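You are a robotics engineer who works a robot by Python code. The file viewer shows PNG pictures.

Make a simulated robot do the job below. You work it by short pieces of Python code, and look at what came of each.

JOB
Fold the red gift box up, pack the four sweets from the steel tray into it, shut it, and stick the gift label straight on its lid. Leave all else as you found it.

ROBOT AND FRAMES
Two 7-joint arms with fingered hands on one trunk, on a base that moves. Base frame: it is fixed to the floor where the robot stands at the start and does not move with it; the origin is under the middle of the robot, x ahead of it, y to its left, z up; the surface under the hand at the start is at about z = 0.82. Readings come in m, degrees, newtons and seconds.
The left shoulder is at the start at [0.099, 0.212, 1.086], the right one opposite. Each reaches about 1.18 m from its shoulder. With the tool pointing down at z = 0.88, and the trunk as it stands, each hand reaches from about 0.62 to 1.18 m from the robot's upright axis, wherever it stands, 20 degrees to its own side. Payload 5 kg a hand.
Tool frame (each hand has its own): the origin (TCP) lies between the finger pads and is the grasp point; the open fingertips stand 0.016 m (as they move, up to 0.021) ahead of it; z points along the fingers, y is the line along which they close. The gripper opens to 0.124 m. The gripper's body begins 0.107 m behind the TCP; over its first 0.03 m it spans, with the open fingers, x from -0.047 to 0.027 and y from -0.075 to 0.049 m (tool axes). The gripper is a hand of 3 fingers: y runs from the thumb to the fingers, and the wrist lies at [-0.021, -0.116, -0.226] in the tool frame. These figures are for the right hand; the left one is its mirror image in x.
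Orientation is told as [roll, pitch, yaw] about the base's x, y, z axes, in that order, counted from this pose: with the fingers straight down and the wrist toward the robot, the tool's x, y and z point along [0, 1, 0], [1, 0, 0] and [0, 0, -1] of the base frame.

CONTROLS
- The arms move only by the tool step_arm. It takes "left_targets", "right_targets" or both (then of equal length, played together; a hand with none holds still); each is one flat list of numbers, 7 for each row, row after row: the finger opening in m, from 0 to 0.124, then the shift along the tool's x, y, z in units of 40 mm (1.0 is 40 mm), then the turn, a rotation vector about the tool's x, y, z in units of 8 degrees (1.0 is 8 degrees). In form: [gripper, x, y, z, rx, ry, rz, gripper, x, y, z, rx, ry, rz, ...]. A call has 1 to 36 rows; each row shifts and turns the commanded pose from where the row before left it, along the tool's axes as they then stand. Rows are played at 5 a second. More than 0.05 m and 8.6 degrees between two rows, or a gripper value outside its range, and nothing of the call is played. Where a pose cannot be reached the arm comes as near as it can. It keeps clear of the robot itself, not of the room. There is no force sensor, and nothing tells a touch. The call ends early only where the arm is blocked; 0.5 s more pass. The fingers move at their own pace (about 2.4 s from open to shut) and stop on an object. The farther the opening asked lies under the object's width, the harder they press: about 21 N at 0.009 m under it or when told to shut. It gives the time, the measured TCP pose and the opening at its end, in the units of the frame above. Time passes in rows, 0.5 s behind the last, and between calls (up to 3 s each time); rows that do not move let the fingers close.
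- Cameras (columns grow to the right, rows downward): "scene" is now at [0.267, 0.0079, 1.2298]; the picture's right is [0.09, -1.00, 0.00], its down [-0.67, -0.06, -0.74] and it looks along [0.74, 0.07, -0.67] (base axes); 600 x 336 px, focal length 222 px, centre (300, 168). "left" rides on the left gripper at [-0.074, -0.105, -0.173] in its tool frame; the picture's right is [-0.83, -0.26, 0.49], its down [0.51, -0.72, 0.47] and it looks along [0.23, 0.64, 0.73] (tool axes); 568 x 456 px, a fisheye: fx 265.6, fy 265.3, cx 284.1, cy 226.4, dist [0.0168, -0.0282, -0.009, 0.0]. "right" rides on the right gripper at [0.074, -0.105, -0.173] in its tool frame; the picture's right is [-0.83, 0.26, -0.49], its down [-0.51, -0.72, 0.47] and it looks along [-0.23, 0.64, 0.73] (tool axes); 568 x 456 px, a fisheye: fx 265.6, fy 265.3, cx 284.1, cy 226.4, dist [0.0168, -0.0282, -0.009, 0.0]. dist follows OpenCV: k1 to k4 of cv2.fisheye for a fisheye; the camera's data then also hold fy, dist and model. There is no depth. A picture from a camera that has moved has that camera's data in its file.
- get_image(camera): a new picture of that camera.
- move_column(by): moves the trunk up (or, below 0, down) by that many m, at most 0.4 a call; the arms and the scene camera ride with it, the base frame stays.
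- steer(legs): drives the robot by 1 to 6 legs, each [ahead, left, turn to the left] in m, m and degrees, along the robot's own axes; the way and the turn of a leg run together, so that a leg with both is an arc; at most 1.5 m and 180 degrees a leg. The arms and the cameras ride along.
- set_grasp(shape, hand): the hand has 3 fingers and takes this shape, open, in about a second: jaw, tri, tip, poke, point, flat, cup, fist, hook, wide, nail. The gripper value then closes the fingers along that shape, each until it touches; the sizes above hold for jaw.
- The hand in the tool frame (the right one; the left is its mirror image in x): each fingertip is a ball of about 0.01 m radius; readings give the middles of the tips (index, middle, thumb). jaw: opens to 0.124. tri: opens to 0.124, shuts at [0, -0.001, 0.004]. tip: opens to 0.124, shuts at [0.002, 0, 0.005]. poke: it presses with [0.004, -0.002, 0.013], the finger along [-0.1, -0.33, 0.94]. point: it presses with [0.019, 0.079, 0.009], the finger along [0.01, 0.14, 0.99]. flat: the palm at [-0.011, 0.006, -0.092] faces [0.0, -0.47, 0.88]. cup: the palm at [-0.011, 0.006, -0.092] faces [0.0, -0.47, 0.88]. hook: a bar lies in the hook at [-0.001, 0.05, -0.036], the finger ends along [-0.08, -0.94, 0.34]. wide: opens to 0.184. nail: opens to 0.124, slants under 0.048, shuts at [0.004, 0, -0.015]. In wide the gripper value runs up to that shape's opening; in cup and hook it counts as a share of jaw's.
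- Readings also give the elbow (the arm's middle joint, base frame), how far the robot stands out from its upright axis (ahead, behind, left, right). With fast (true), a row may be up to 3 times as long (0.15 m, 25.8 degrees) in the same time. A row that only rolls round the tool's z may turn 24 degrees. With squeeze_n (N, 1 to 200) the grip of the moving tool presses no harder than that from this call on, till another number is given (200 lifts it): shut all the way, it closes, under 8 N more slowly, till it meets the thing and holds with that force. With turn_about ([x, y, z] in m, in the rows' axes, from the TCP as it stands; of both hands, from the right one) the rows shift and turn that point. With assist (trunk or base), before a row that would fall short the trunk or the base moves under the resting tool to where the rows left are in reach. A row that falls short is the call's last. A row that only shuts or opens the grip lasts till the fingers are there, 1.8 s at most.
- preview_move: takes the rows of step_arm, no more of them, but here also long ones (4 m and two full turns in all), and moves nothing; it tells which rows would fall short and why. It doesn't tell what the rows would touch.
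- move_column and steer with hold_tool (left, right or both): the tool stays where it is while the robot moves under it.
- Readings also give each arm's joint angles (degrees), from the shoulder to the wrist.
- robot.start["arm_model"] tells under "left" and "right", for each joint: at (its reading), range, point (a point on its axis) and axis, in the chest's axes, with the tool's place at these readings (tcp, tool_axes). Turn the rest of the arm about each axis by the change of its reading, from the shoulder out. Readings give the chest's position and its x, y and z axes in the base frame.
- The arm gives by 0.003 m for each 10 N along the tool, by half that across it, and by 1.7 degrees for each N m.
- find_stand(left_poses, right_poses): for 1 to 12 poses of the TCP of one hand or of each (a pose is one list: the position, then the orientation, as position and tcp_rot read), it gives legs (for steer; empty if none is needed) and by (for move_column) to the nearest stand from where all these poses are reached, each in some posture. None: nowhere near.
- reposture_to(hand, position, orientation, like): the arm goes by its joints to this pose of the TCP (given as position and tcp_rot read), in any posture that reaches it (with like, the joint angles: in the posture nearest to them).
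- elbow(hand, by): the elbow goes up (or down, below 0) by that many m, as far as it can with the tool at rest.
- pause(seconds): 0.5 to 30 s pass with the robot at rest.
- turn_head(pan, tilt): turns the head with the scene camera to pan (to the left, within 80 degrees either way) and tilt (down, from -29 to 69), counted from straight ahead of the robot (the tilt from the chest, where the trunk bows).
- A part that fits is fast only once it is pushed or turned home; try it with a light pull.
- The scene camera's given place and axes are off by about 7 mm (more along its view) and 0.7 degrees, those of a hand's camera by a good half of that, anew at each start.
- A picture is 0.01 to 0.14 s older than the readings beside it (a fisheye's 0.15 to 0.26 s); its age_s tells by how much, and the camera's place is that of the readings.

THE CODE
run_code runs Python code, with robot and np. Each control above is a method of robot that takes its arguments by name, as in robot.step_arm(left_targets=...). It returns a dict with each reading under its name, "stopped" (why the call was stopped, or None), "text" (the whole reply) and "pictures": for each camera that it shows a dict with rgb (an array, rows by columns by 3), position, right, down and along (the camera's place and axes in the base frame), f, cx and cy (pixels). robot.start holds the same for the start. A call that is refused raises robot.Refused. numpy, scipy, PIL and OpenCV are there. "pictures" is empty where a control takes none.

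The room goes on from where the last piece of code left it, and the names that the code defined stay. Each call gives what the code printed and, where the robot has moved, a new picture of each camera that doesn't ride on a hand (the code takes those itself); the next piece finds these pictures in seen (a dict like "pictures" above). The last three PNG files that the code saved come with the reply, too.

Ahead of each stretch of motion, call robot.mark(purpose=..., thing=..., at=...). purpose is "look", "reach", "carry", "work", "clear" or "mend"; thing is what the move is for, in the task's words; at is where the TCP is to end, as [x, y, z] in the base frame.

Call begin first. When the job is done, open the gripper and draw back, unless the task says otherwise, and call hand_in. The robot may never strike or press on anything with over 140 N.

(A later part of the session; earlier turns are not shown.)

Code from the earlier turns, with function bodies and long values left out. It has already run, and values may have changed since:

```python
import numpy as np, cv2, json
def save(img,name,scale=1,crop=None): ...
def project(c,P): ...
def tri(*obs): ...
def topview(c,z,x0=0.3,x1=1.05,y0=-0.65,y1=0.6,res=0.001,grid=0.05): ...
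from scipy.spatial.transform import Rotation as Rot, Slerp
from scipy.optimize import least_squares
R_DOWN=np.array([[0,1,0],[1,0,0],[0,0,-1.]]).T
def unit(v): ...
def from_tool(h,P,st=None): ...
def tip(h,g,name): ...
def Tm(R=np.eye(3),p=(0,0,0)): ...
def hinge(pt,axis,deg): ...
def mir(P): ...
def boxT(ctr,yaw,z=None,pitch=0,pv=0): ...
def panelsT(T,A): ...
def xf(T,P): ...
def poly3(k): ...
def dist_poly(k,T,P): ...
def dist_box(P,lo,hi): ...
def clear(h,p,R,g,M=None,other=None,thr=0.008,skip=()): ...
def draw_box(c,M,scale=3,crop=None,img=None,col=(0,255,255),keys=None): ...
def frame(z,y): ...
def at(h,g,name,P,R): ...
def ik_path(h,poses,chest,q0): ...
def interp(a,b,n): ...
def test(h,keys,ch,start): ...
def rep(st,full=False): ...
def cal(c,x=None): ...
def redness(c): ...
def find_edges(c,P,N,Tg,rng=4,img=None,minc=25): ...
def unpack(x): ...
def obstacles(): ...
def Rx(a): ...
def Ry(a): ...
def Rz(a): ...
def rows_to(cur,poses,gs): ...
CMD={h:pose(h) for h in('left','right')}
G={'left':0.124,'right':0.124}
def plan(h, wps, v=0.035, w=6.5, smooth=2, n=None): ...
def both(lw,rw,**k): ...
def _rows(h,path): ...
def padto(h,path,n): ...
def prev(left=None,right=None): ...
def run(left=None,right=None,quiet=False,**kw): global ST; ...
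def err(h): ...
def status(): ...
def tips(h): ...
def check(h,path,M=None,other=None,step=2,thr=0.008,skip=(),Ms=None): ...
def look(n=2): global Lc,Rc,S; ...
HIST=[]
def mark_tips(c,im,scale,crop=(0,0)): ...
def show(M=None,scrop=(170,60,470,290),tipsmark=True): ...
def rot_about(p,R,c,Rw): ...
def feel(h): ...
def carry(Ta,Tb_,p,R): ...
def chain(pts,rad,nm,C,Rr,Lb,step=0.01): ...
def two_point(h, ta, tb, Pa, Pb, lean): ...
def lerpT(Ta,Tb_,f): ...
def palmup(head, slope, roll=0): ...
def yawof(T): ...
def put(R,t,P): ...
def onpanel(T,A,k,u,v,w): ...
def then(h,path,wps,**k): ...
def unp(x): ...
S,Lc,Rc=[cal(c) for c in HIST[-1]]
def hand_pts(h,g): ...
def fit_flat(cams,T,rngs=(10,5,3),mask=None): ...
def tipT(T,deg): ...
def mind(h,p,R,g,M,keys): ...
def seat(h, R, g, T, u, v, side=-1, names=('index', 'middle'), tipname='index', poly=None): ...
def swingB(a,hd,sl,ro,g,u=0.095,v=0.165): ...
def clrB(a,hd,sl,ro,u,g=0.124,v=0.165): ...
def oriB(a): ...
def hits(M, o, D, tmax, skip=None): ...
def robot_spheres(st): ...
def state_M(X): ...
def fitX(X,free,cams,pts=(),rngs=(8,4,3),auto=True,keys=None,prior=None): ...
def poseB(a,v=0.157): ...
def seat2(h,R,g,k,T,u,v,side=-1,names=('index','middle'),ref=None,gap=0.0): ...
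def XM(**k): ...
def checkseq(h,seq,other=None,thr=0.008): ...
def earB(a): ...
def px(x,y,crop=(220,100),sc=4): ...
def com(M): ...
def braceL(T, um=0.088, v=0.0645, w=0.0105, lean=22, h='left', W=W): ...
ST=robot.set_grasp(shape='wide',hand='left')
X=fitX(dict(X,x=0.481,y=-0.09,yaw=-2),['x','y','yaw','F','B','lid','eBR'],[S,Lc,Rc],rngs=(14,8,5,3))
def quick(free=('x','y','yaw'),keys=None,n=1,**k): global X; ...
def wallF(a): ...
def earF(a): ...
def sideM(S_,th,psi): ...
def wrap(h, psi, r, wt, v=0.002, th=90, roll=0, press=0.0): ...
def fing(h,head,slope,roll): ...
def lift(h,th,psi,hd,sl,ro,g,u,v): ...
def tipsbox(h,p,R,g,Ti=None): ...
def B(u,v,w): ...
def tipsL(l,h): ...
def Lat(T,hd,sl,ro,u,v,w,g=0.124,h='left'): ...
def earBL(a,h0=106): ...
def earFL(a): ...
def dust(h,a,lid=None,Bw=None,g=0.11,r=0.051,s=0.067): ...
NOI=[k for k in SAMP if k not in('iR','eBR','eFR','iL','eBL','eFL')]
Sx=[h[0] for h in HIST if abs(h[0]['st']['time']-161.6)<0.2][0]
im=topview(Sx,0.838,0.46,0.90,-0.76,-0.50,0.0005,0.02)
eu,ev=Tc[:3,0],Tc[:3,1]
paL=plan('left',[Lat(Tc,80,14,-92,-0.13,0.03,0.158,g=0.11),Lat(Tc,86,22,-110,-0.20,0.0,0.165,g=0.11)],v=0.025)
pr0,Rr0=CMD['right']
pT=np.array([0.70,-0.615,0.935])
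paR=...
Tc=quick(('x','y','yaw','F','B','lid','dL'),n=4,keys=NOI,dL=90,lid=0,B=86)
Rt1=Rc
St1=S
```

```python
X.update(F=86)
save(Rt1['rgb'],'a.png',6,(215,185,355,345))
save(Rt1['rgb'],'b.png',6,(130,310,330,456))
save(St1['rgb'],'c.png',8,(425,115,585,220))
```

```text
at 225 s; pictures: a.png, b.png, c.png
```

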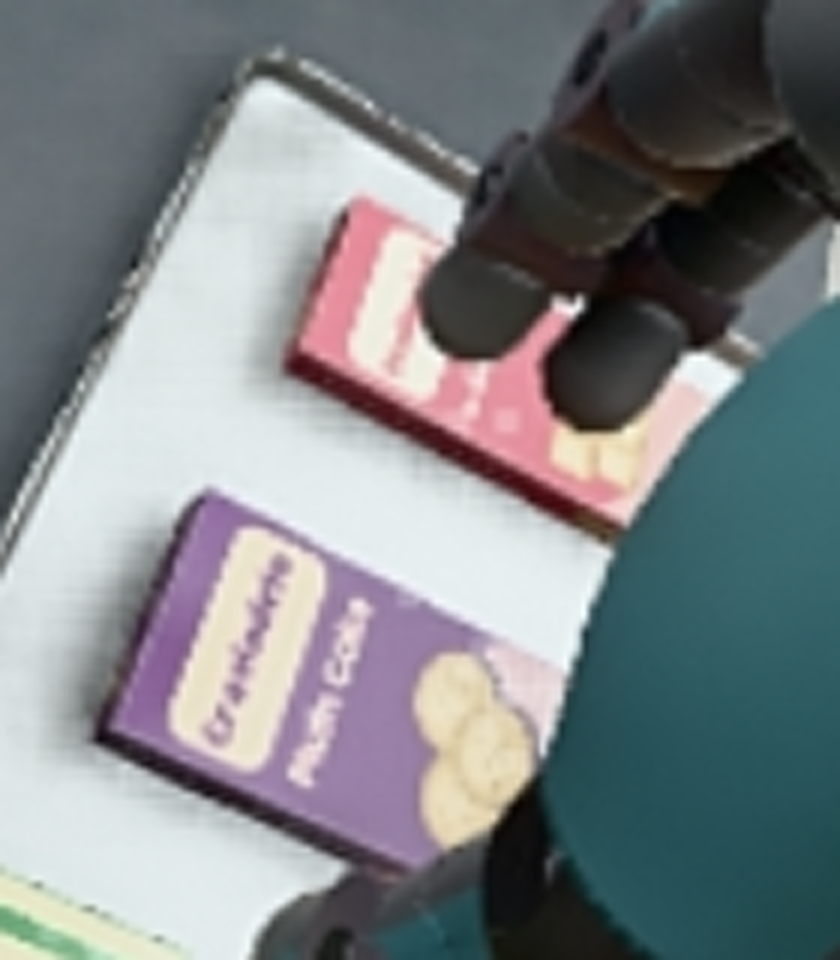

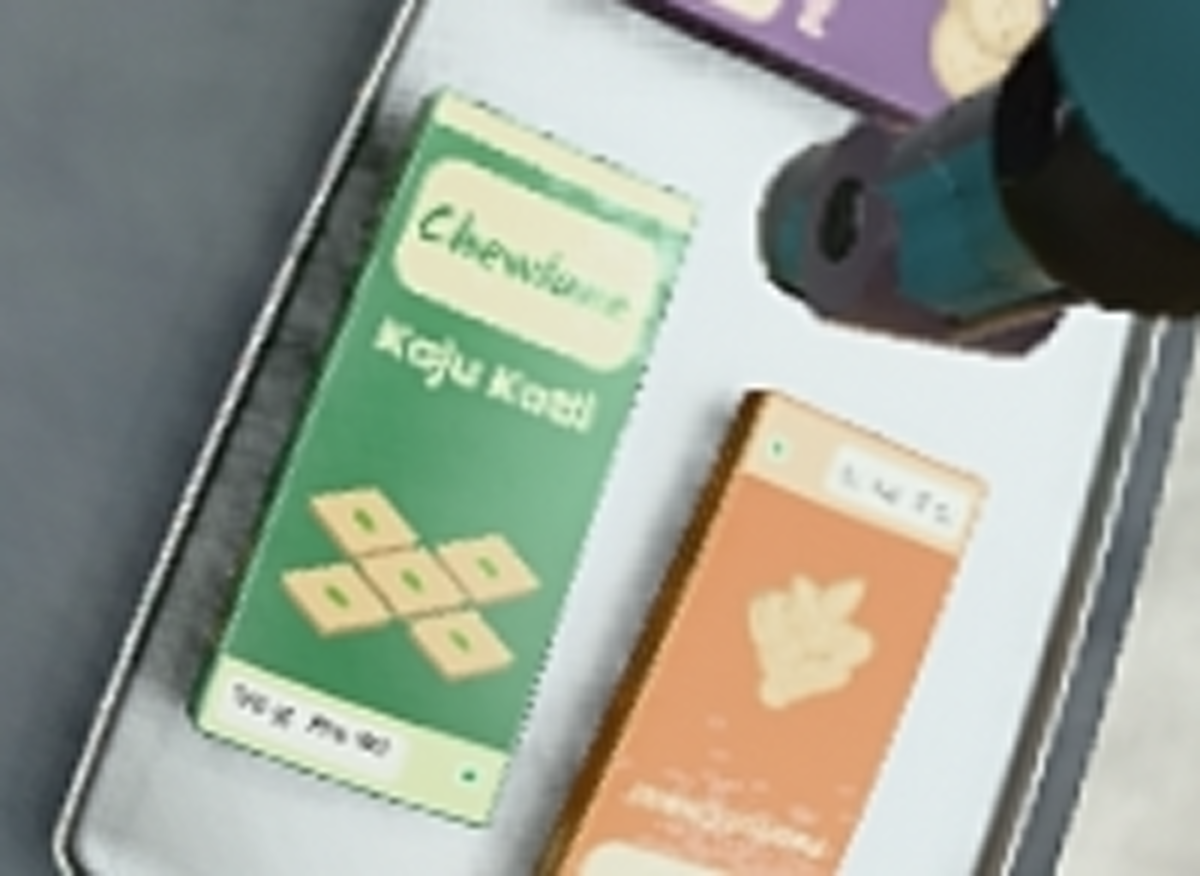

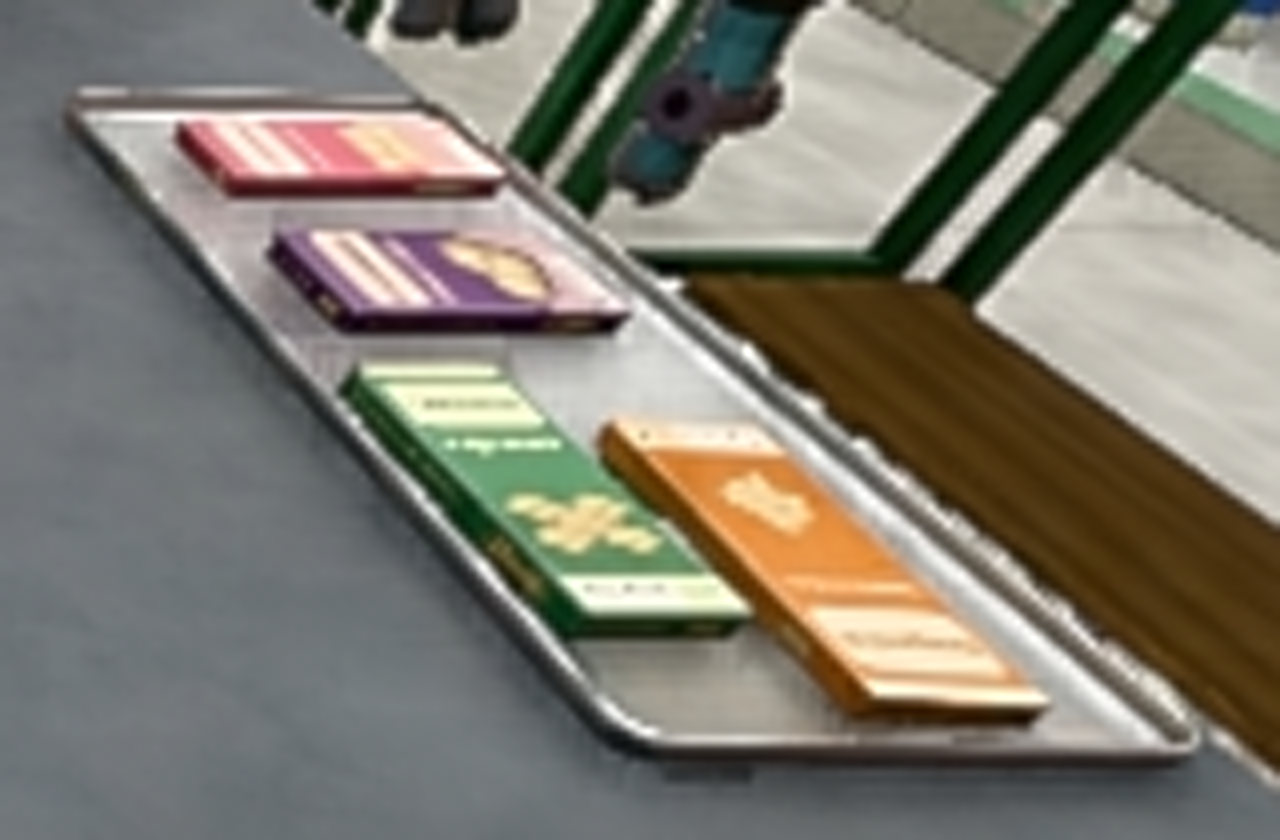

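```python
def zp(p,sc,o): return (np.array(p,float)+0.5)/sc-0.5+np.array(o)
A_=lambda p:zp(p,6,(215,185)); B_=lambda p:zp(p,6,(130,310)); C_=lambda p:zp(p,8,(425,115))
# corner code: (sx (far +1), sy (left +1), top 1/0); edge: None for free coordinate
OBS={'pink':[(Rt1,(1,1,1),A_((358,197))),(Rt1,(-1,1,1),A_((297,345))),(Rt1,(-1,1,0),A_((285,370))),(Rt1,(-1,None,1),A_((625,520))),(Rt1,(-1,None,0),A_((610,545))),(Rt1,(1,None,1),A_((700,385))),
 (St1,(1,1,1),C_((182,122))),(St1,(1,-1,1),C_((437,118))),(St1,(-1,-1,1),C_((506,175))),(St1,(-1,1,1),C_((237,178))),(St1,(-1,1,0),C_((226,194))),(St1,(-1,-1,0),C_((494,192)))],
'purple':[(Rt1,(1,1,1),A_((208,487))),(Rt1,(-1,1,1),A_((108,722))),(Rt1,(-1,1,0),A_((97,738))),(Rt1,(-1,None,1),A_((410,868))),(Rt1,(-1,None,0),A_((365,870))),(Rt1,(1,None,1),A_((560,668))),
 (St1,(1,1,1),C_((281,233))),(St1,(-1,-1,1),C_((629,313))),(St1,(-1,1,1),C_((355,314))),(St1,(-1,1,0),C_((342,331))),(St1,(1,1,0),C_((268,252))),(St1,(-1,-1,0),C_((613,331)))],
'green':[(Rt1,(1,1,1),B_((443,90))),(Rt1,(1,-1,1),B_((697,205))),(Rt1,(-1,-1,1),B_((487,827))),(Rt1,(-1,1,1),B_((197,722))),
 (St1,(1,1,1),C_((358,365))),(St1,(1,-1,1),C_((497,365))),(St1,(-1,-1,1),C_((755,615))),(St1,(-1,1,1),C_((585,615))),(St1,(-1,1,0),C_((565,637))),(St1,(1,1,0),C_((340,388))),(St1,(-1,-1,0),C_((733,637)))],
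'orange':[(Rt1,(1,1,1),B_((768,390))),(Rt1,(1,-1,1),B_((988,485))),(Rt1,(1,1,0),B_((745,393))),(Rt1,(None,1,1),B_((563,875))),(Rt1,(None,1,0),B_((535,870))),(Rt1,(None,-1,1),B_((835,875))),
 (St1,(1,1,1),C_((615,420))),(St1,(1,-1,1),C_((765,425))),(St1,(-1,-1,1),C_((1050,705))),(St1,(-1,1,1),C_((872,695))),(St1,(-1,1,0),C_((850,717))),(St1,(1,1,0),C_((598,440))),(St1,(-1,-1,0),C_((1030,724)))]}
NM=['pink','purple','green','orange']
SW0={'pink':[.815,-.645,0,.052,.115,.009],'purple':[.725,-.635,0,.058,.105,.012],'green':[.6,-.585,0,.125,.052,.013],'orange':[.57,-.652,-3,.128,.048,.013]}
def cpt(s,z0,c): return np.array([s[0],s[1],z0])+Rz(s[2])@np.array([c[0]*s[3]/2,c[1]*s[4]/2,c[2]*s[5]])
def res_sw(x):
    r=[]; z0=x[24]; ds=x[25:27]
    for i,n in enumerate(NM):
        s=x[6*i:6*i+6]
        for c,k,q in OBS[n]:
            off=ds if c is St1 else 0
            if None in k:
                j=k.index(None); a=list(k); P=[]
                for t in np.linspace(-1.2,1.2,60): a[j]=t; P.append(cpt(s,z0,a))
                uv=project(c,np.array(P)); m=min(np.linalg.norm(uv-q,axis=1).argmin(),58); t=unit(uv[m+1]-uv[m]); d=q-uv[m]; r.append(d[0]*t[1]-d[1]*t[0])
            else: r+=list(project(c,cpt(s,z0,k))+off-q)
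    r+=list(ds/1.5)+[(z0-0.8215)/0.001]
    return np.array(r)
x0=np.r_[np.concatenate([SW0[n] for n in NM]),0.8215,0,0]
s=least_squares(res_sw,x0,x_scale=np.r_[[.001,.001,1,.001,.001,.001]*4,.001,1,1])
SW={n:s.x[6*i:6*i+6] for i,n in enumerate(NM)}; ZF=s.x[24]
for n in NM: print(n,SW[n].round(4))
print(s.x[24:],np.abs(s.fun).mean())
im=topview(Rt1,0.833,0.46,0.90,-0.76,-0.50,0.0005,0.02); save(im,'b.png')
dsS=s.x[25:27]
for a,b in((A_((265,52)),C_((75,92))),(B_((62,850)),C_((635,748)))): print(tri((Rt1,*a),(St1,*(b-dsS))))
```

```text
pink [ 0.824  -0.6672  1.6482  0.0477  0.115   0.0098]
purple [ 0.7284 -0.6546 -0.1791  0.0563  0.1034  0.0101]
green [ 0.6027 -0.6067  0.3855  0.1249  0.0516  0.0114]
orange [ 0.5711 -0.6765 -4.5149  0.1283  0.05    0.0102]
[ 0.8215422   0.27232135 -0.22078469] 0.29300793534075636
(array([ 0.87212879, -0.57440636,  0.82951039]), array([0.0001, 0.0001]))
(array([ 0.4976784 , -0.57069032,  0.82023221]), array([0.0024, 0.0024]))
at 225 s; pictures: b.png
```

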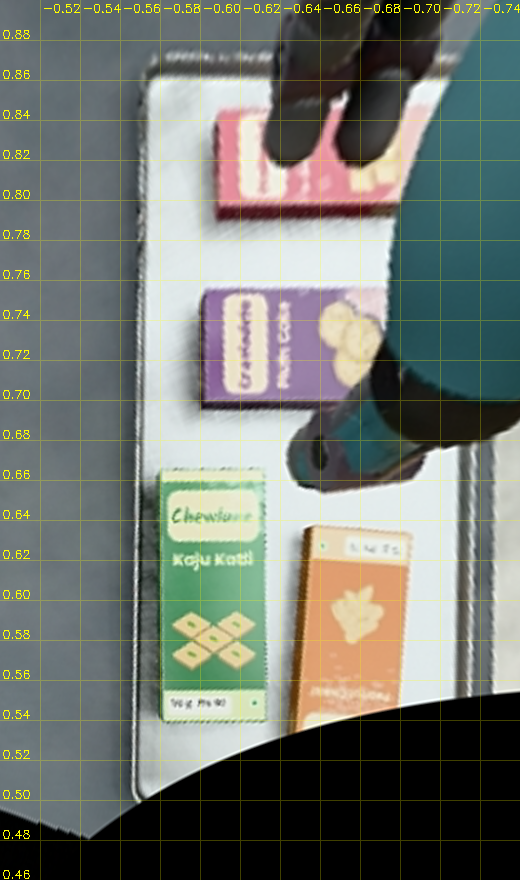

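```python
_ob=obstacles
def obstacles():
    o=_ob(); o['tray']=([0.495,-0.737,0.82],[0.875,-0.568,0.8215]); return o
def pinch(h,c,ang,g,zt,lean=0,off=0.0015):
    # level pinch: tips' middles at height zt, closing along heading ang (thumb->fingers), centred on c
    e=Rz(ang)@np.array([1,0,0.]); tf=tip(h,g,'fingers'); tt=tip(h,g,'thumb'); sx=-off if h=='right' else off
    tf=np.array([sx,tf[1],tf[2]]); tt=np.array([sx,tt[1],tt[2]]); c=np.array([c[0],c[1],zt])
    return two_point(h,tt,tf,c-e*0.05,c+e*0.05,lean)
def boxpts(s,z0=None):
    z0=ZF if z0 is None else z0
    return np.array([cpt(s,z0,(a,b,c)) for a in(-1,0,1) for b in(-1,0,1) for c in(0,1)])
Ti=np.linalg.inv(Tc); eu,ev=Tc[:3,0],Tc[:3,1]
sp=SW['purple']; gP=pinch('right',sp[:2],sp[2],sp[3],0.8312)
print(gP[0],[(gP[0]+gP[1]@tip('right',0.07,n)).round(4) for n in('index','middle','thumb')])
for nm,u_,g_ in(('purple',-0.036,0.0563),('pink',0.045,0.0477)):
    pl=pinch('right',B(u_,0.003,0),90+X['yaw'],g_,0.8332)
    print(nm,tipsbox('right',*pl,g_+0.01),clear('right',*pl,g_+0.01,XM(),thr=0.02))
pa=plan('right',[(gP[0]+[-0.003,0.003,0.04],gP[1],0.072),(gP[0]+[0,0,0.012],gP[1],0.072)],v=0.025)
pa+=then('right',pa,[gP],v=0.006); prev(right=pa)
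```

```text
[ 0.72877134 -0.65306273  0.83562444] [array([ 0.7732, -0.6447,  0.8311]), array([ 0.7737, -0.6687,  0.8315]), array([ 0.6833, -0.6529,  0.8311])]
purple [[-79.0, -7.0, 12.0], [-79.0, 17.0, 12.0], [7.0, 1.0, 12.0]] ['table/indextip:3', 'base/indextip:1', 'lid/wrist:18', 'tuck/wrist:1', 'eBL/middle5:15', 'dL/middle9:15', 'oL/middle5:19', 'sL/middle6:17', 'iL/middle5:13']
pink [[6.0, -7.0, 12.0], [6.0, 17.0, 12.0], [84.0, 2.0, 12.0]] ['table/indextip:3', 'base/indextip:1', 'lid/flange:20', 'eBR/thumb5:19', 'eFR/thumb6:19', 'dR/flange:18', 'sR/thumb7:14', 'iR/thumb7:14']
['every row is in reach', 'right fingertips at the last pose, as now bent (base frame): [[0.781, -0.645, 0.831], [0.781, -0.668, 0.831], [0.676, -0.653, 0.83]]']
at 225 s; pictures: scene
```

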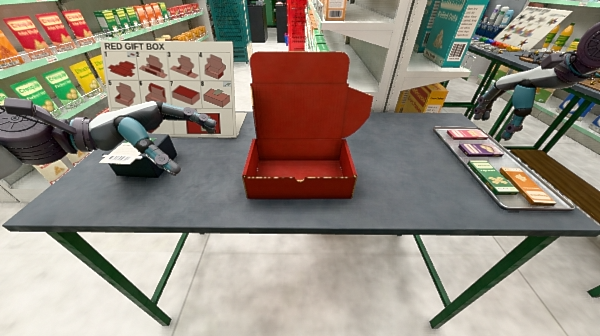

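```python
run(right=pa); feel('right')
look(2); 
def drawsw(c,names,sc,crop,z0=None,ps=None):
    im=cv2.resize(c['rgb'][crop[1]:crop[3],crop[0]:crop[2]],None,fx=sc,fy=sc,interpolation=cv2.INTER_CUBIC)
    for n in names:
        s=SW[n] if ps is None else ps[n]; zz=(ZF if z0 is None else z0) if len(s)<7 else s[6]
        cs=[(1,1),(1,-1),(-1,-1),(-1,1),(1,1)]
        P=np.concatenate([np.linspace(cpt(s,zz,(*a,1)),cpt(s,zz,(*b,1)),25) for a,b in zip(cs[:-1],cs[1:])])
        for q in (project(c,P)-np.array(crop[:2])+0.5)*sc-0.5: cv2.circle(im,tuple(int(round(t)) for t in q),1,(0,0,255),-1)
    return mark_tips(c,im,sc,crop)
save(drawsw(Rc,NM,3,(120,150,420,456)),'a.png'); save(drawsw(S,NM,7,(425,95,585,220)),'b.png')
```

```text
left t 227.2 p [0.5409, 0.1406, 0.9676] err mm [-0.5  1.5  0.2] deg [-0.4  0.2  0.2] w 0.1104 q [82, 76, -47, 113, 143, -36, -2] el [0.09, 0.59, 1.01]
right t 227.2 p [0.7282, -0.6522, 0.8412] err mm [-0.6  0.9  5.6] deg [0.2 0.4 0.2] w 0.0723 q [104, 68, -62, 82, 73, -59, 14] el [0.17, -0.73, 1.02]
  cmd z 0.8356 err [-0.6  0.9  5.6] [0.2 0.4 0.2] tips [0.8361 0.8372 0.8378] [[8.5, 45.5, 5.7], [-14.9, 45.9, 4.5], [-1.3, -46.9, 2.8]]
at 227 s; pictures: scene, a.png, b.png
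```

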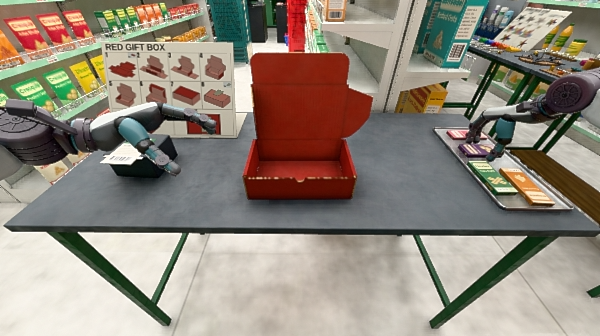

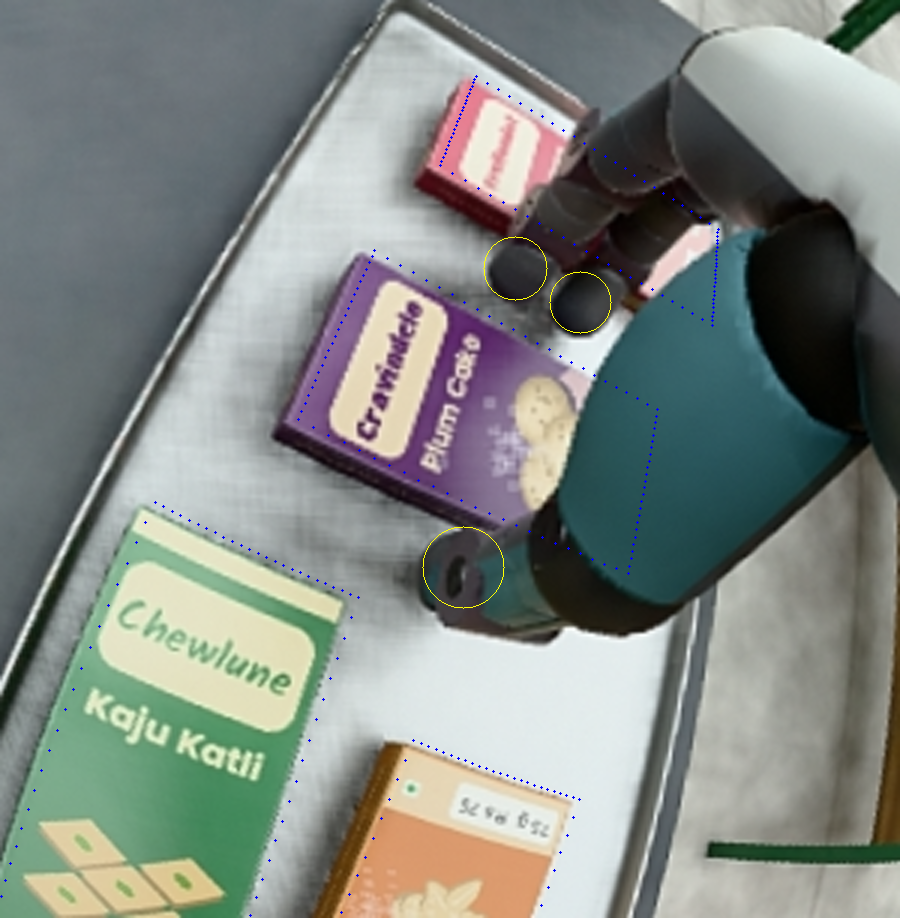

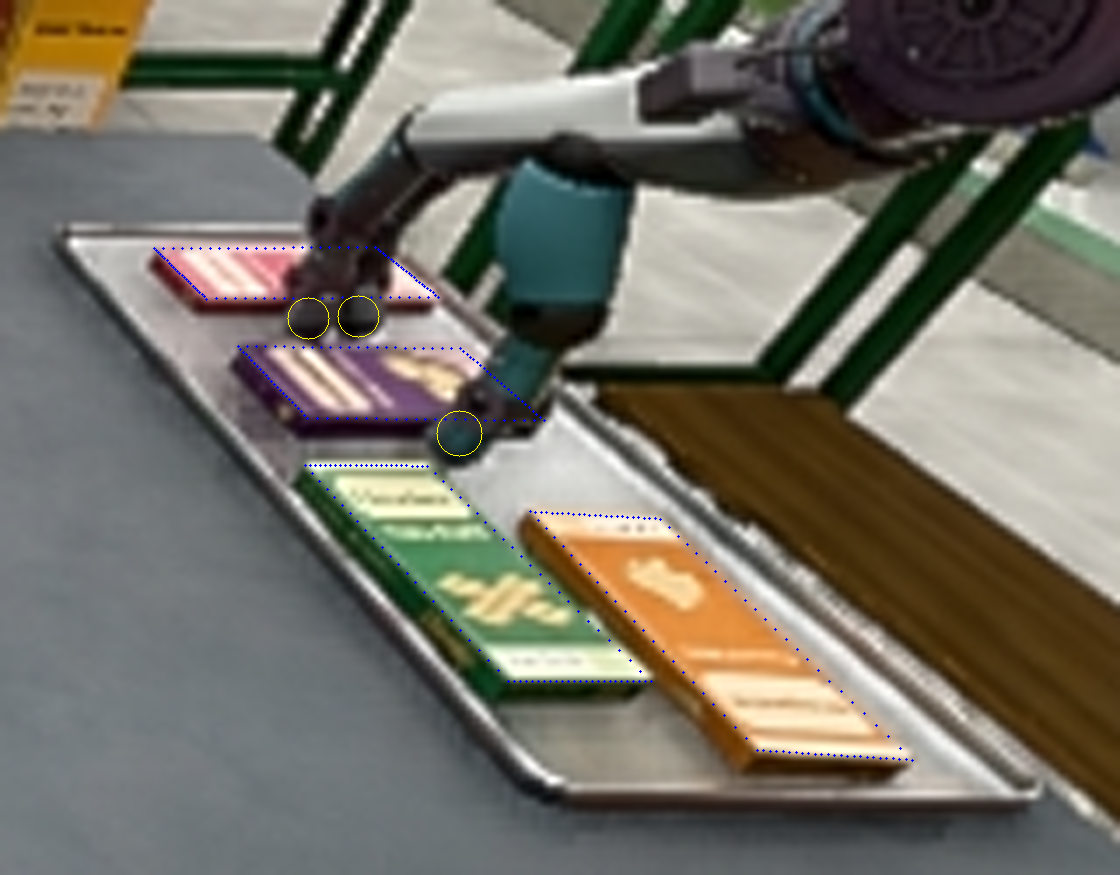

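```python
pg=np.array([0.7275,-0.6515,0.8405]); Rg=gP[1]
run(right=[(pg,Rg,0.072),(pg,Rg,0.0),(pg,Rg,0.0)],squeeze_n=12); feel('right')
w0=ST['right_width']
if 0.045<w0<0.068:
    run(right=[(pg+[0,0,d],Rg,0.0) for d in(0.005,0.013,0.024,0.036)]); feel('right')
look(2); save(drawsw(Rc,[],3,(120,150,420,456)),'a.png'); save(drawsw(S,NM,7,(425,95,585,220)),'b.png')
```

```text
left t 228.3 p [0.5413, 0.1402, 0.9675] err mm [-0.1  1.1  0.1] deg [-0.4  0.2  0.2] w 0.1104 q [82, 76, -47, 113, 143, -36, -2] el [0.09, 0.59, 1.01]
right t 228.3 p [0.7288, -0.6505, 0.8402] err mm [ 1.3  1.  -0.3] deg [ 0.1  0.2 -0. ] w 0.055 q [104, 68, -62, 83, 73, -59, 14] el [0.17, -0.73, 1.02]
  cmd z 0.8405 err [ 1.3  1.  -0.3] [ 0.1  0.2 -0. ] tips [0.8355 0.8353 0.8366] [[8.5, 35.1, 5.3], [-15.5, 35.3, 5.4], [0.3, -39.9, 3.0]]
left t 229.5 p [0.5414, 0.1402, 0.9675] err mm [-0.   1.1  0.1] deg [-0.4  0.2  0.2] w 0.1104 q [82, 77, -47, 113, 143, -36, -1] el [0.09, 0.58, 1.01]
right t 229.5 p [0.7267, -0.651, 0.8767] err mm [-0.8  0.5  0.2] deg [ 0.1  0.  -0. ] w 0.0497 q [108, 69, -63, 83, 74, -62, 14] el [0.17, -0.73, 1.04]
  cmd z 0.8765 err [-0.8  0.5  0.2] [ 0.1  0.  -0. ] tips [0.8727 0.8723 0.8726] [[7.3, 33.5, 4.7], [-14.3, 33.8, 5.0], [-0.1, -38.5, 3.4]]
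at 229 s; pictures: scene, a.png, b.png
```

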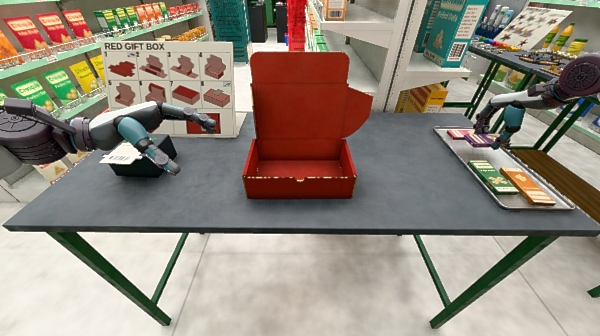

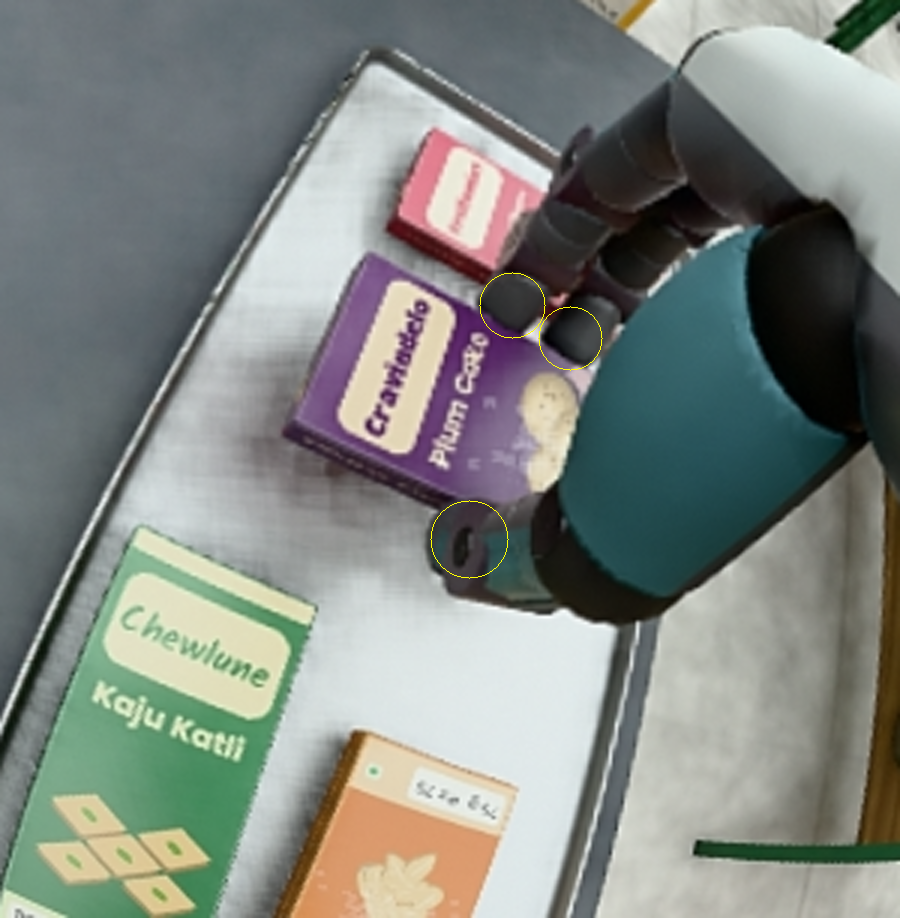

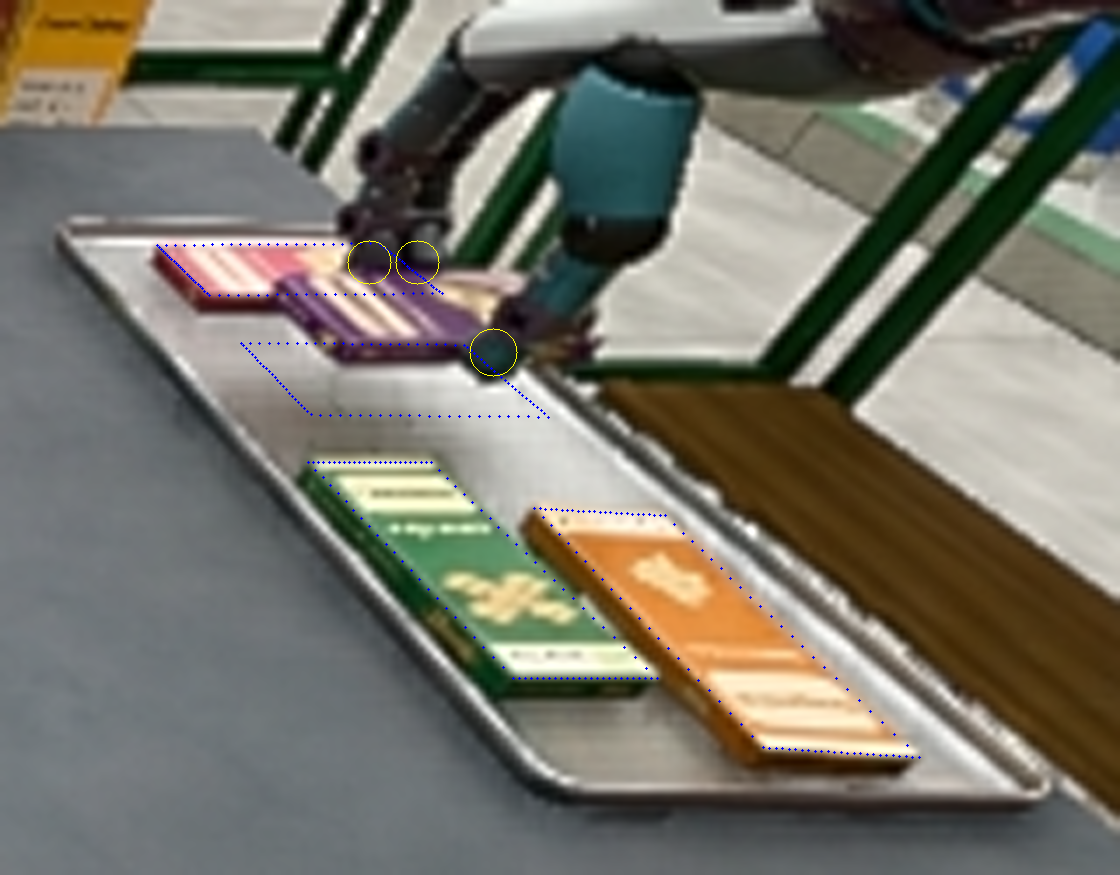

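```python
def placepose(u_,v_,g_,zt,lean=-4): 
    return pinch('right',B(u_,v_,0),90+X['yaw'],g_,zt,lean=lean)
def carry_to(pl,via_yaw=45):
    p,R=pl; p0,R0=CMD['right']; q=xf(Ti,p)
    Rm=lambda s:Slerp([0,1],Rot.from_matrix([R0,R]))(s).as_matrix()
    a=plan('right',[(np.array([p0[0]-0.02,p0[1]+0.04,0.915]),Rm(0.1)),(B(0.33,0.01,0.13),Rm(0.55)),(B(0.19,-0.004,0.13),Rm(0.92)),(B(max(q[0],-0.01)+0.02,0.0,0.122),R),(B(max(q[0],-0.015),q[1],0.075),R),(p+[0,0,0.012],R)],v=0.038,w=7.5,smooth=3)
    return a+then('right',a,[pl],v=0.007)
pl=placepose(-0.036,0.002,0.052,0.8385); print(pl[0])
pa=carry_to(pl)
G0=G['right']; G['right']=0.052; check('right',[(p,R,0.052) for p,R,g in pa],XM(),step=1,thr=0.012); G['right']=G0
prev(right=pa)
```

```text
[ 0.59990512 -0.04855821  0.84281535]
  right 21 ['dL/middle9:11']
  right 23 ['table/indextip:11', 'base/indextip:9']
  right 24 ['table/indextip:8', 'base/indextip:6']
right 25 rows; end q [107.  33. -66. 100.  92. -70. -31.] elbow [ 0.38 -0.53  0.96]
['every row is in reach', 'right fingertips at the last pose, as now bent (base frame): [[0.592, -0.016, 0.839], [0.615, -0.014, 0.84], [0.601, -0.087, 0.84]]']
at 229 s; pictures: scene
```

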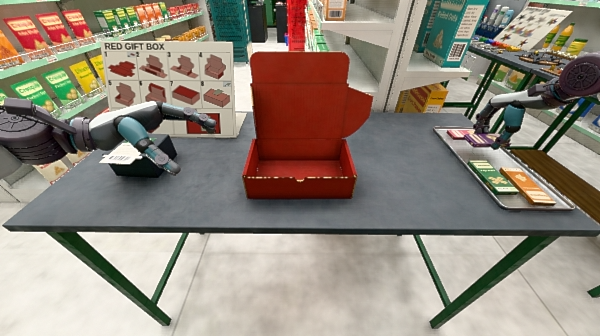

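```python
robot.mark(purpose='carry',thing='purple sweet',at=pl[0].tolist())
run(right=pa); feel('right')
look(2); show(XM(),scrop=(210,90,410,220))
```

```text
left t 234.8 p [0.5409, 0.1394, 0.9673] err mm [-0.5  0.3 -0.1] deg [-0.4  0.2  0.2] w 0.1104 q [82, 76, -47, 113, 143, -36, -2] el [0.08, 0.59, 1.01]
right t 234.8 p [0.5993, -0.0471, 0.843] err mm [-0.6  1.5  0.2] deg [ 0.2 -0.1 -0. ] w 0.0496 q [108, 34, -68, 100, 93, -68, -31] el [0.38, -0.53, 0.97]
  cmd z 0.8428 err [-0.6  1.5  0.2] [ 0.2 -0.1 -0. ] tips [0.8386 0.8402 0.8387] [[7.3, 33.5, 4.7], [-15.0, 33.0, 4.7], [-0.1, -38.5, 3.4]]
at 235 s; pictures: scene, s.png, l.png, r.png
```

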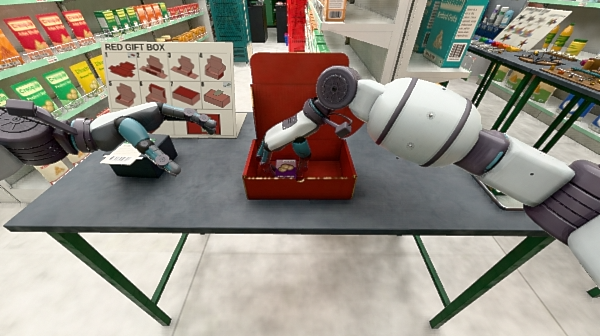

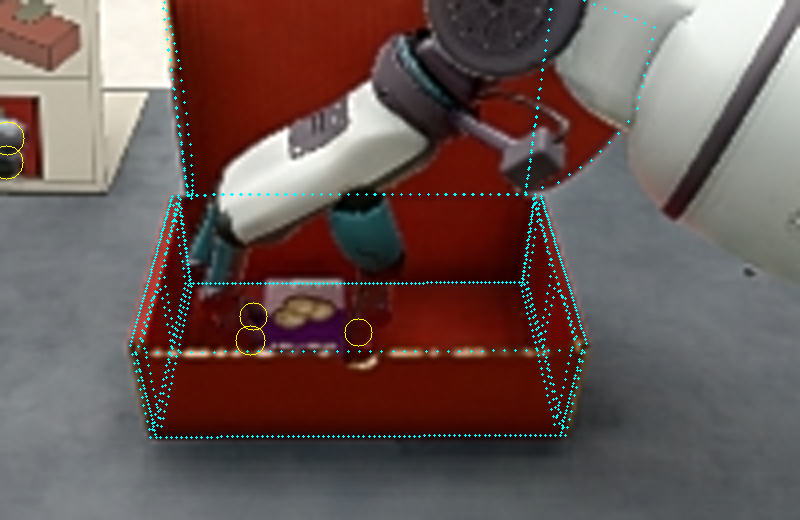

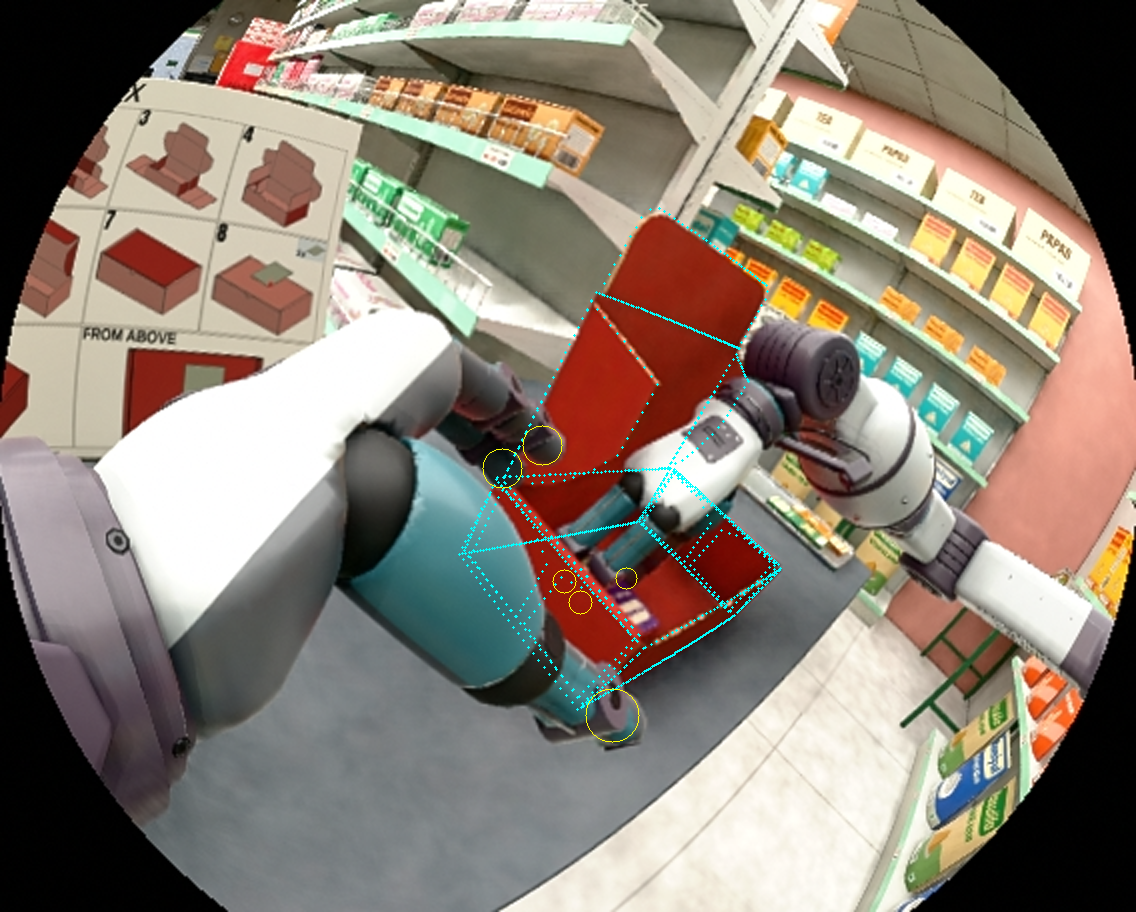

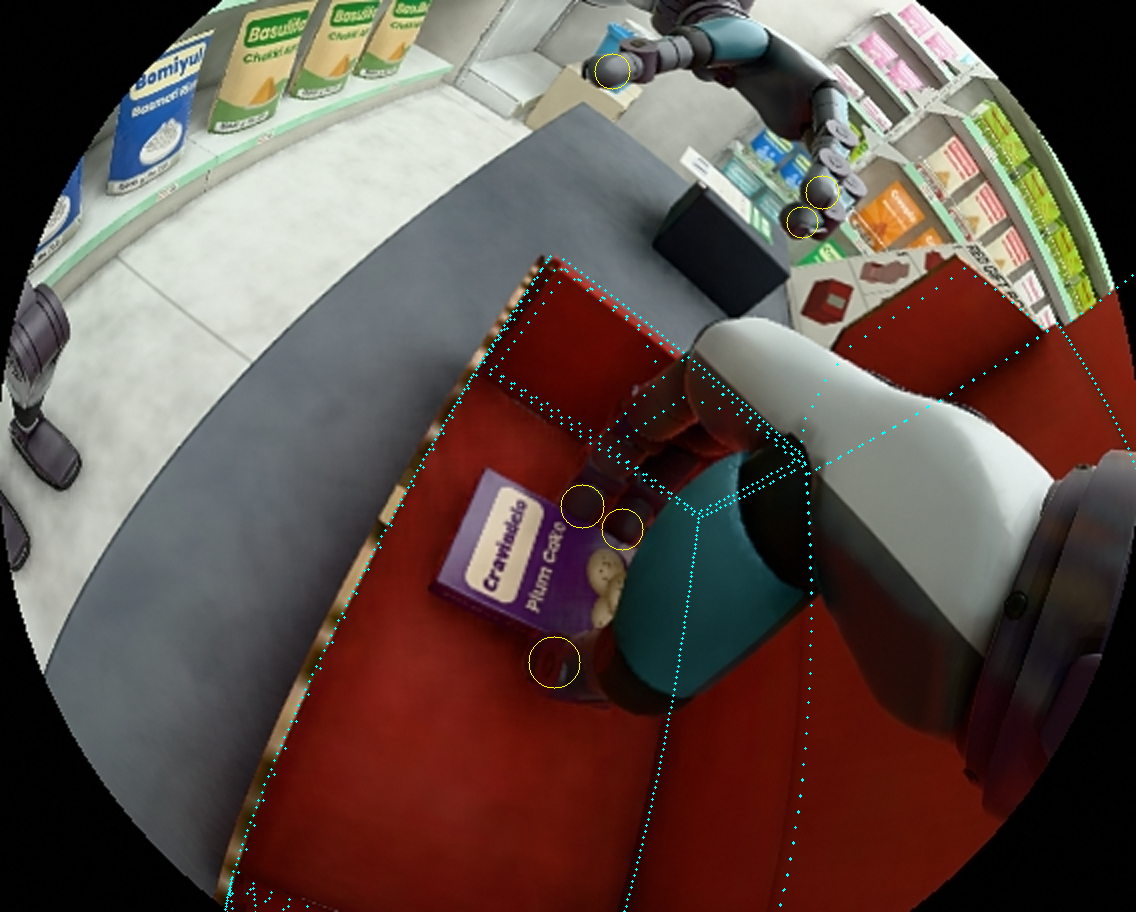

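```python
Rt2=[h[2] for h in HIST if abs(h[2]['st']['time']-227.2)<0.2][0]; Rt3=[h[2] for h in HIST if abs(h[2]['st']['time']-229.5)<0.2][0]
D_=lambda p:zp(p,3,(120,150))
OBS['pink']+=[(Rt2,(1,1,1),D_((465,80))),(Rt2,(-1,1,1),D_((425,165))),(Rt2,(-1,1,0),D_((416,184))),(Rt3,(1,1,1),D_((433,128))),(Rt3,(-1,1,1),D_((394,212))),(Rt3,(-1,1,0),D_((388,228)))]
OBS['purple']+=[(Rt2,(1,1,1),D_((358,254))),(Rt2,(-1,1,1),D_((281,424))),(Rt2,(-1,1,0),D_((274,436)))]
OBS['green']+=[(Rt2,(1,1,1),D_((141,505))),(Rt2,(1,-1,1),D_((346,602))),(Rt3,(1,1,1),D_((137,526))),(Rt3,(1,-1,1),D_((318,606)))]
OBS['orange']+=[(Rt2,(1,1,1),D_((400,743))),(Rt2,(1,-1,1),D_((573,800))),(Rt2,(1,1,0),D_((383,745))),(Rt3,(1,1,1),D_((367,732))),(Rt3,(1,-1,1),D_((518,787))),(Rt3,(1,1,0),D_((352,732)))]
def res_sw2(x):
    r=res_sw(x); r[-1]=(x[24]-0.823)/0.003; r[-3:-1]*=0.5; return r
s=least_squares(res_sw2,s.x,x_scale=np.r_[[.001,.001,1,.001,.001,.001]*4,.001,1,1])
SW={n:s.x[6*i:6*i+6] for i,n in enumerate(NM)}; ZF=s.x[24]
for n in NM: print(n,SW[n].round(4))
print(s.x[24:],np.abs(s.fun).mean())
save(topview(Rt3,ZF,0.76,0.90,-0.74,-0.54,0.00025,0.01),'b.png')
```

```text
pink [ 0.8244 -0.6658  1.3823  0.0475  0.1166  0.0094]
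purple [ 0.7275 -0.6529  1.1151  0.0559  0.1047  0.01  ]
green [ 0.602  -0.6055  1.1389  0.1235  0.0521  0.0124]
orange [ 0.5709 -0.6765 -3.8079  0.1264  0.051   0.0102]
[ 0.8210995   0.60242578 -0.37079759] 0.7763248418105473
at 235 s; pictures: b.png
```

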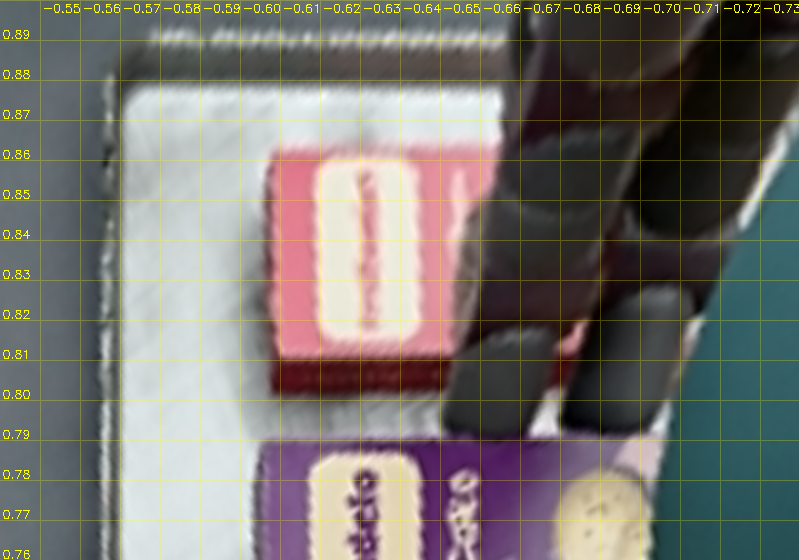

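```python
def leave_and_reach(gp,g_rel,g_open,dz=0.0015):
    p0,R0=CMD['right']; q=xf(Ti,p0); p,R=gp
    Rm=lambda s:Slerp([0,1],Rot.from_matrix([R0,R]))(s).as_matrix()
    p1=p0-[0,0,dz]
    rel=[(p1,R0,0.0),(p1,R0,g_rel)]
    a=then('right',rel,[(p1+[0,0,0.02],R0,g_rel),(B(max(q[0],-0.015),q[1],0.075),R0,g_rel),(B(max(q[0],-0.01)+0.025,0.0,0.118),R0,g_rel),(B(0.19,-0.004,0.122),Rm(0.1),g_rel),(B(0.34,0.02,0.12),Rm(0.5),(g_rel+g_open)/2),(p+[-0.015,0.04,0.07],Rm(0.93),g_open),(p+[0,0,0.035],R,g_open),(p+[0,0,0.012],R,g_open)],v=0.04,w=7.5,smooth=3)
    return rel,a+then('right',a,[gp],v=0.006)
def grip_lift(lo,hi,n=12):
    p,R=CMD['right']
    run(right=[(p,R,0.0),(p,R,0.0)],squeeze_n=n,quiet=True); feel('right'); print('w',ST['right_width'])
    if lo<ST['right_width']<hi:
        run(right=[(p+[0,0,d],R,0.0) for d in(0.005,0.013,0.024,0.036)],quiet=True); feel('right'); print('w',ST['right_width'])
sp=SW['pink']; gP=pinch('right',(0.8255,-0.665),1.4,0.0475,0.8352); print(gP[0])
rel,pa=leave_and_reach(gP,0.067,0.064)
check('right',pa,XM(),step=1,thr=0.008,skip=('base','table'))
robot.mark(purpose='clear',thing='purple sweet',at=B(0.02,0,0.118).tolist())
run(right=rel,quiet=True)
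robot.mark(purpose='reach',thing='pink sweet on the steel tray',at=gP[0].tolist())
run(right=pa); feel('right')
look(2); save(drawsw(Rc,['pink','green','orange'],3,(120,150,420,456)),'a.png'); save(S['rgb'],'b.png',4,(230,100,590,220))
```

```text
[ 0.82577402 -0.66349286  0.83963749]
  right 24 ['tray/thumbtip:7']
  right 25 ['tray/thumbtip:4']
right 26 rows; end q [107.  54. -56.  61.  71. -61.   0.] elbow [ 0.27 -0.67  1.  ]
left t 241.7 p [0.5399, 0.1396, 0.9671] err mm [-1.5  0.5 -0.3] deg [-0.4 -0.1  0.2] w 0.1104 q [81, 76, -47, 113, 144, -36, -2] el [0.09, 0.59, 1.01]
right t 241.7 p [0.8254, -0.6645, 0.845] err mm [-0.4 -1.   5.4] deg [ 0.  -0.5  0. ] w 0.0637 q [110, 55, -63, 61, 75, -58, 1] el [0.26, -0.67, 1.02]
  cmd z 0.8396 err [-0.4 -1.   5.4] [ 0.  -0.5  0. ] tips [0.8409 0.8419 0.8389] [[9.3, 41.5, 5.3], [-14.8, 40.9, 4.3], [0.0, -43.6, 4.8]]
at 242 s; pictures: scene, a.png, b.png
```

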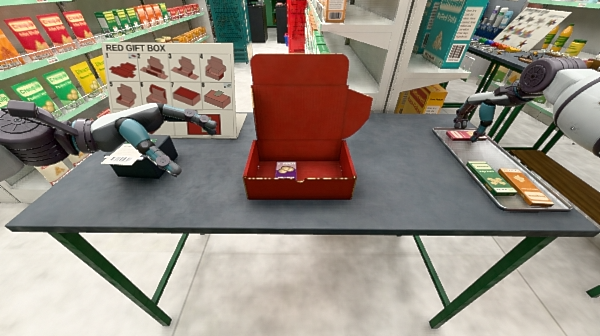

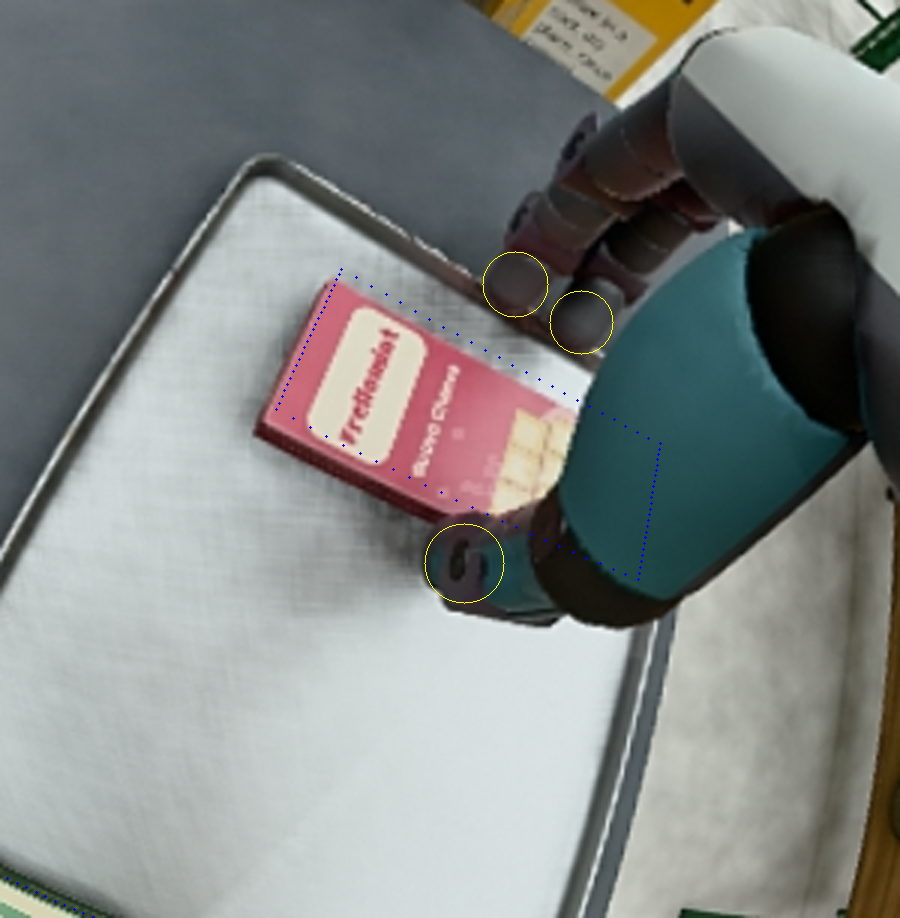

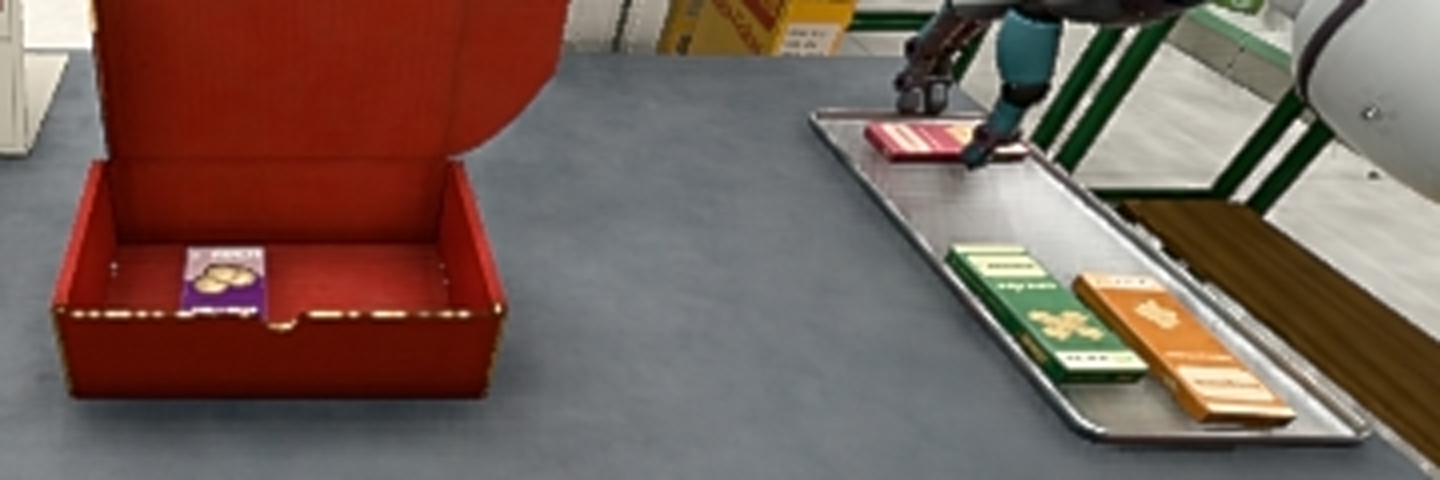

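```python
p,R=CMD['right']; pg=np.array([0.8195,-0.6625,0.8402])
run(right=[(p+[-0.003,0.0005,0.003],R,0.058),(pg,R,0.058)],quiet=True); feel('right')
if ST['right_position'][2]<0.8425: grip_lift(0.036,0.058)
look(2); save(drawsw(Rc,[],3,(120,150,420,456)),'a.png'); save(drawsw(S,['green','orange'],7,(425,95,585,220)),'b.png')
```

```text
cmd z 0.8402 err [1.2 1.  4.3] [ 0.  -0.7 -0.1] tips [0.8407 0.8419 0.8395] [[8.0, 40.7, 5.2], [-14.7, 38.1, 3.9], [0.1, -35.5, 3.8]]
at 243 s; pictures: scene, a.png, b.png
```

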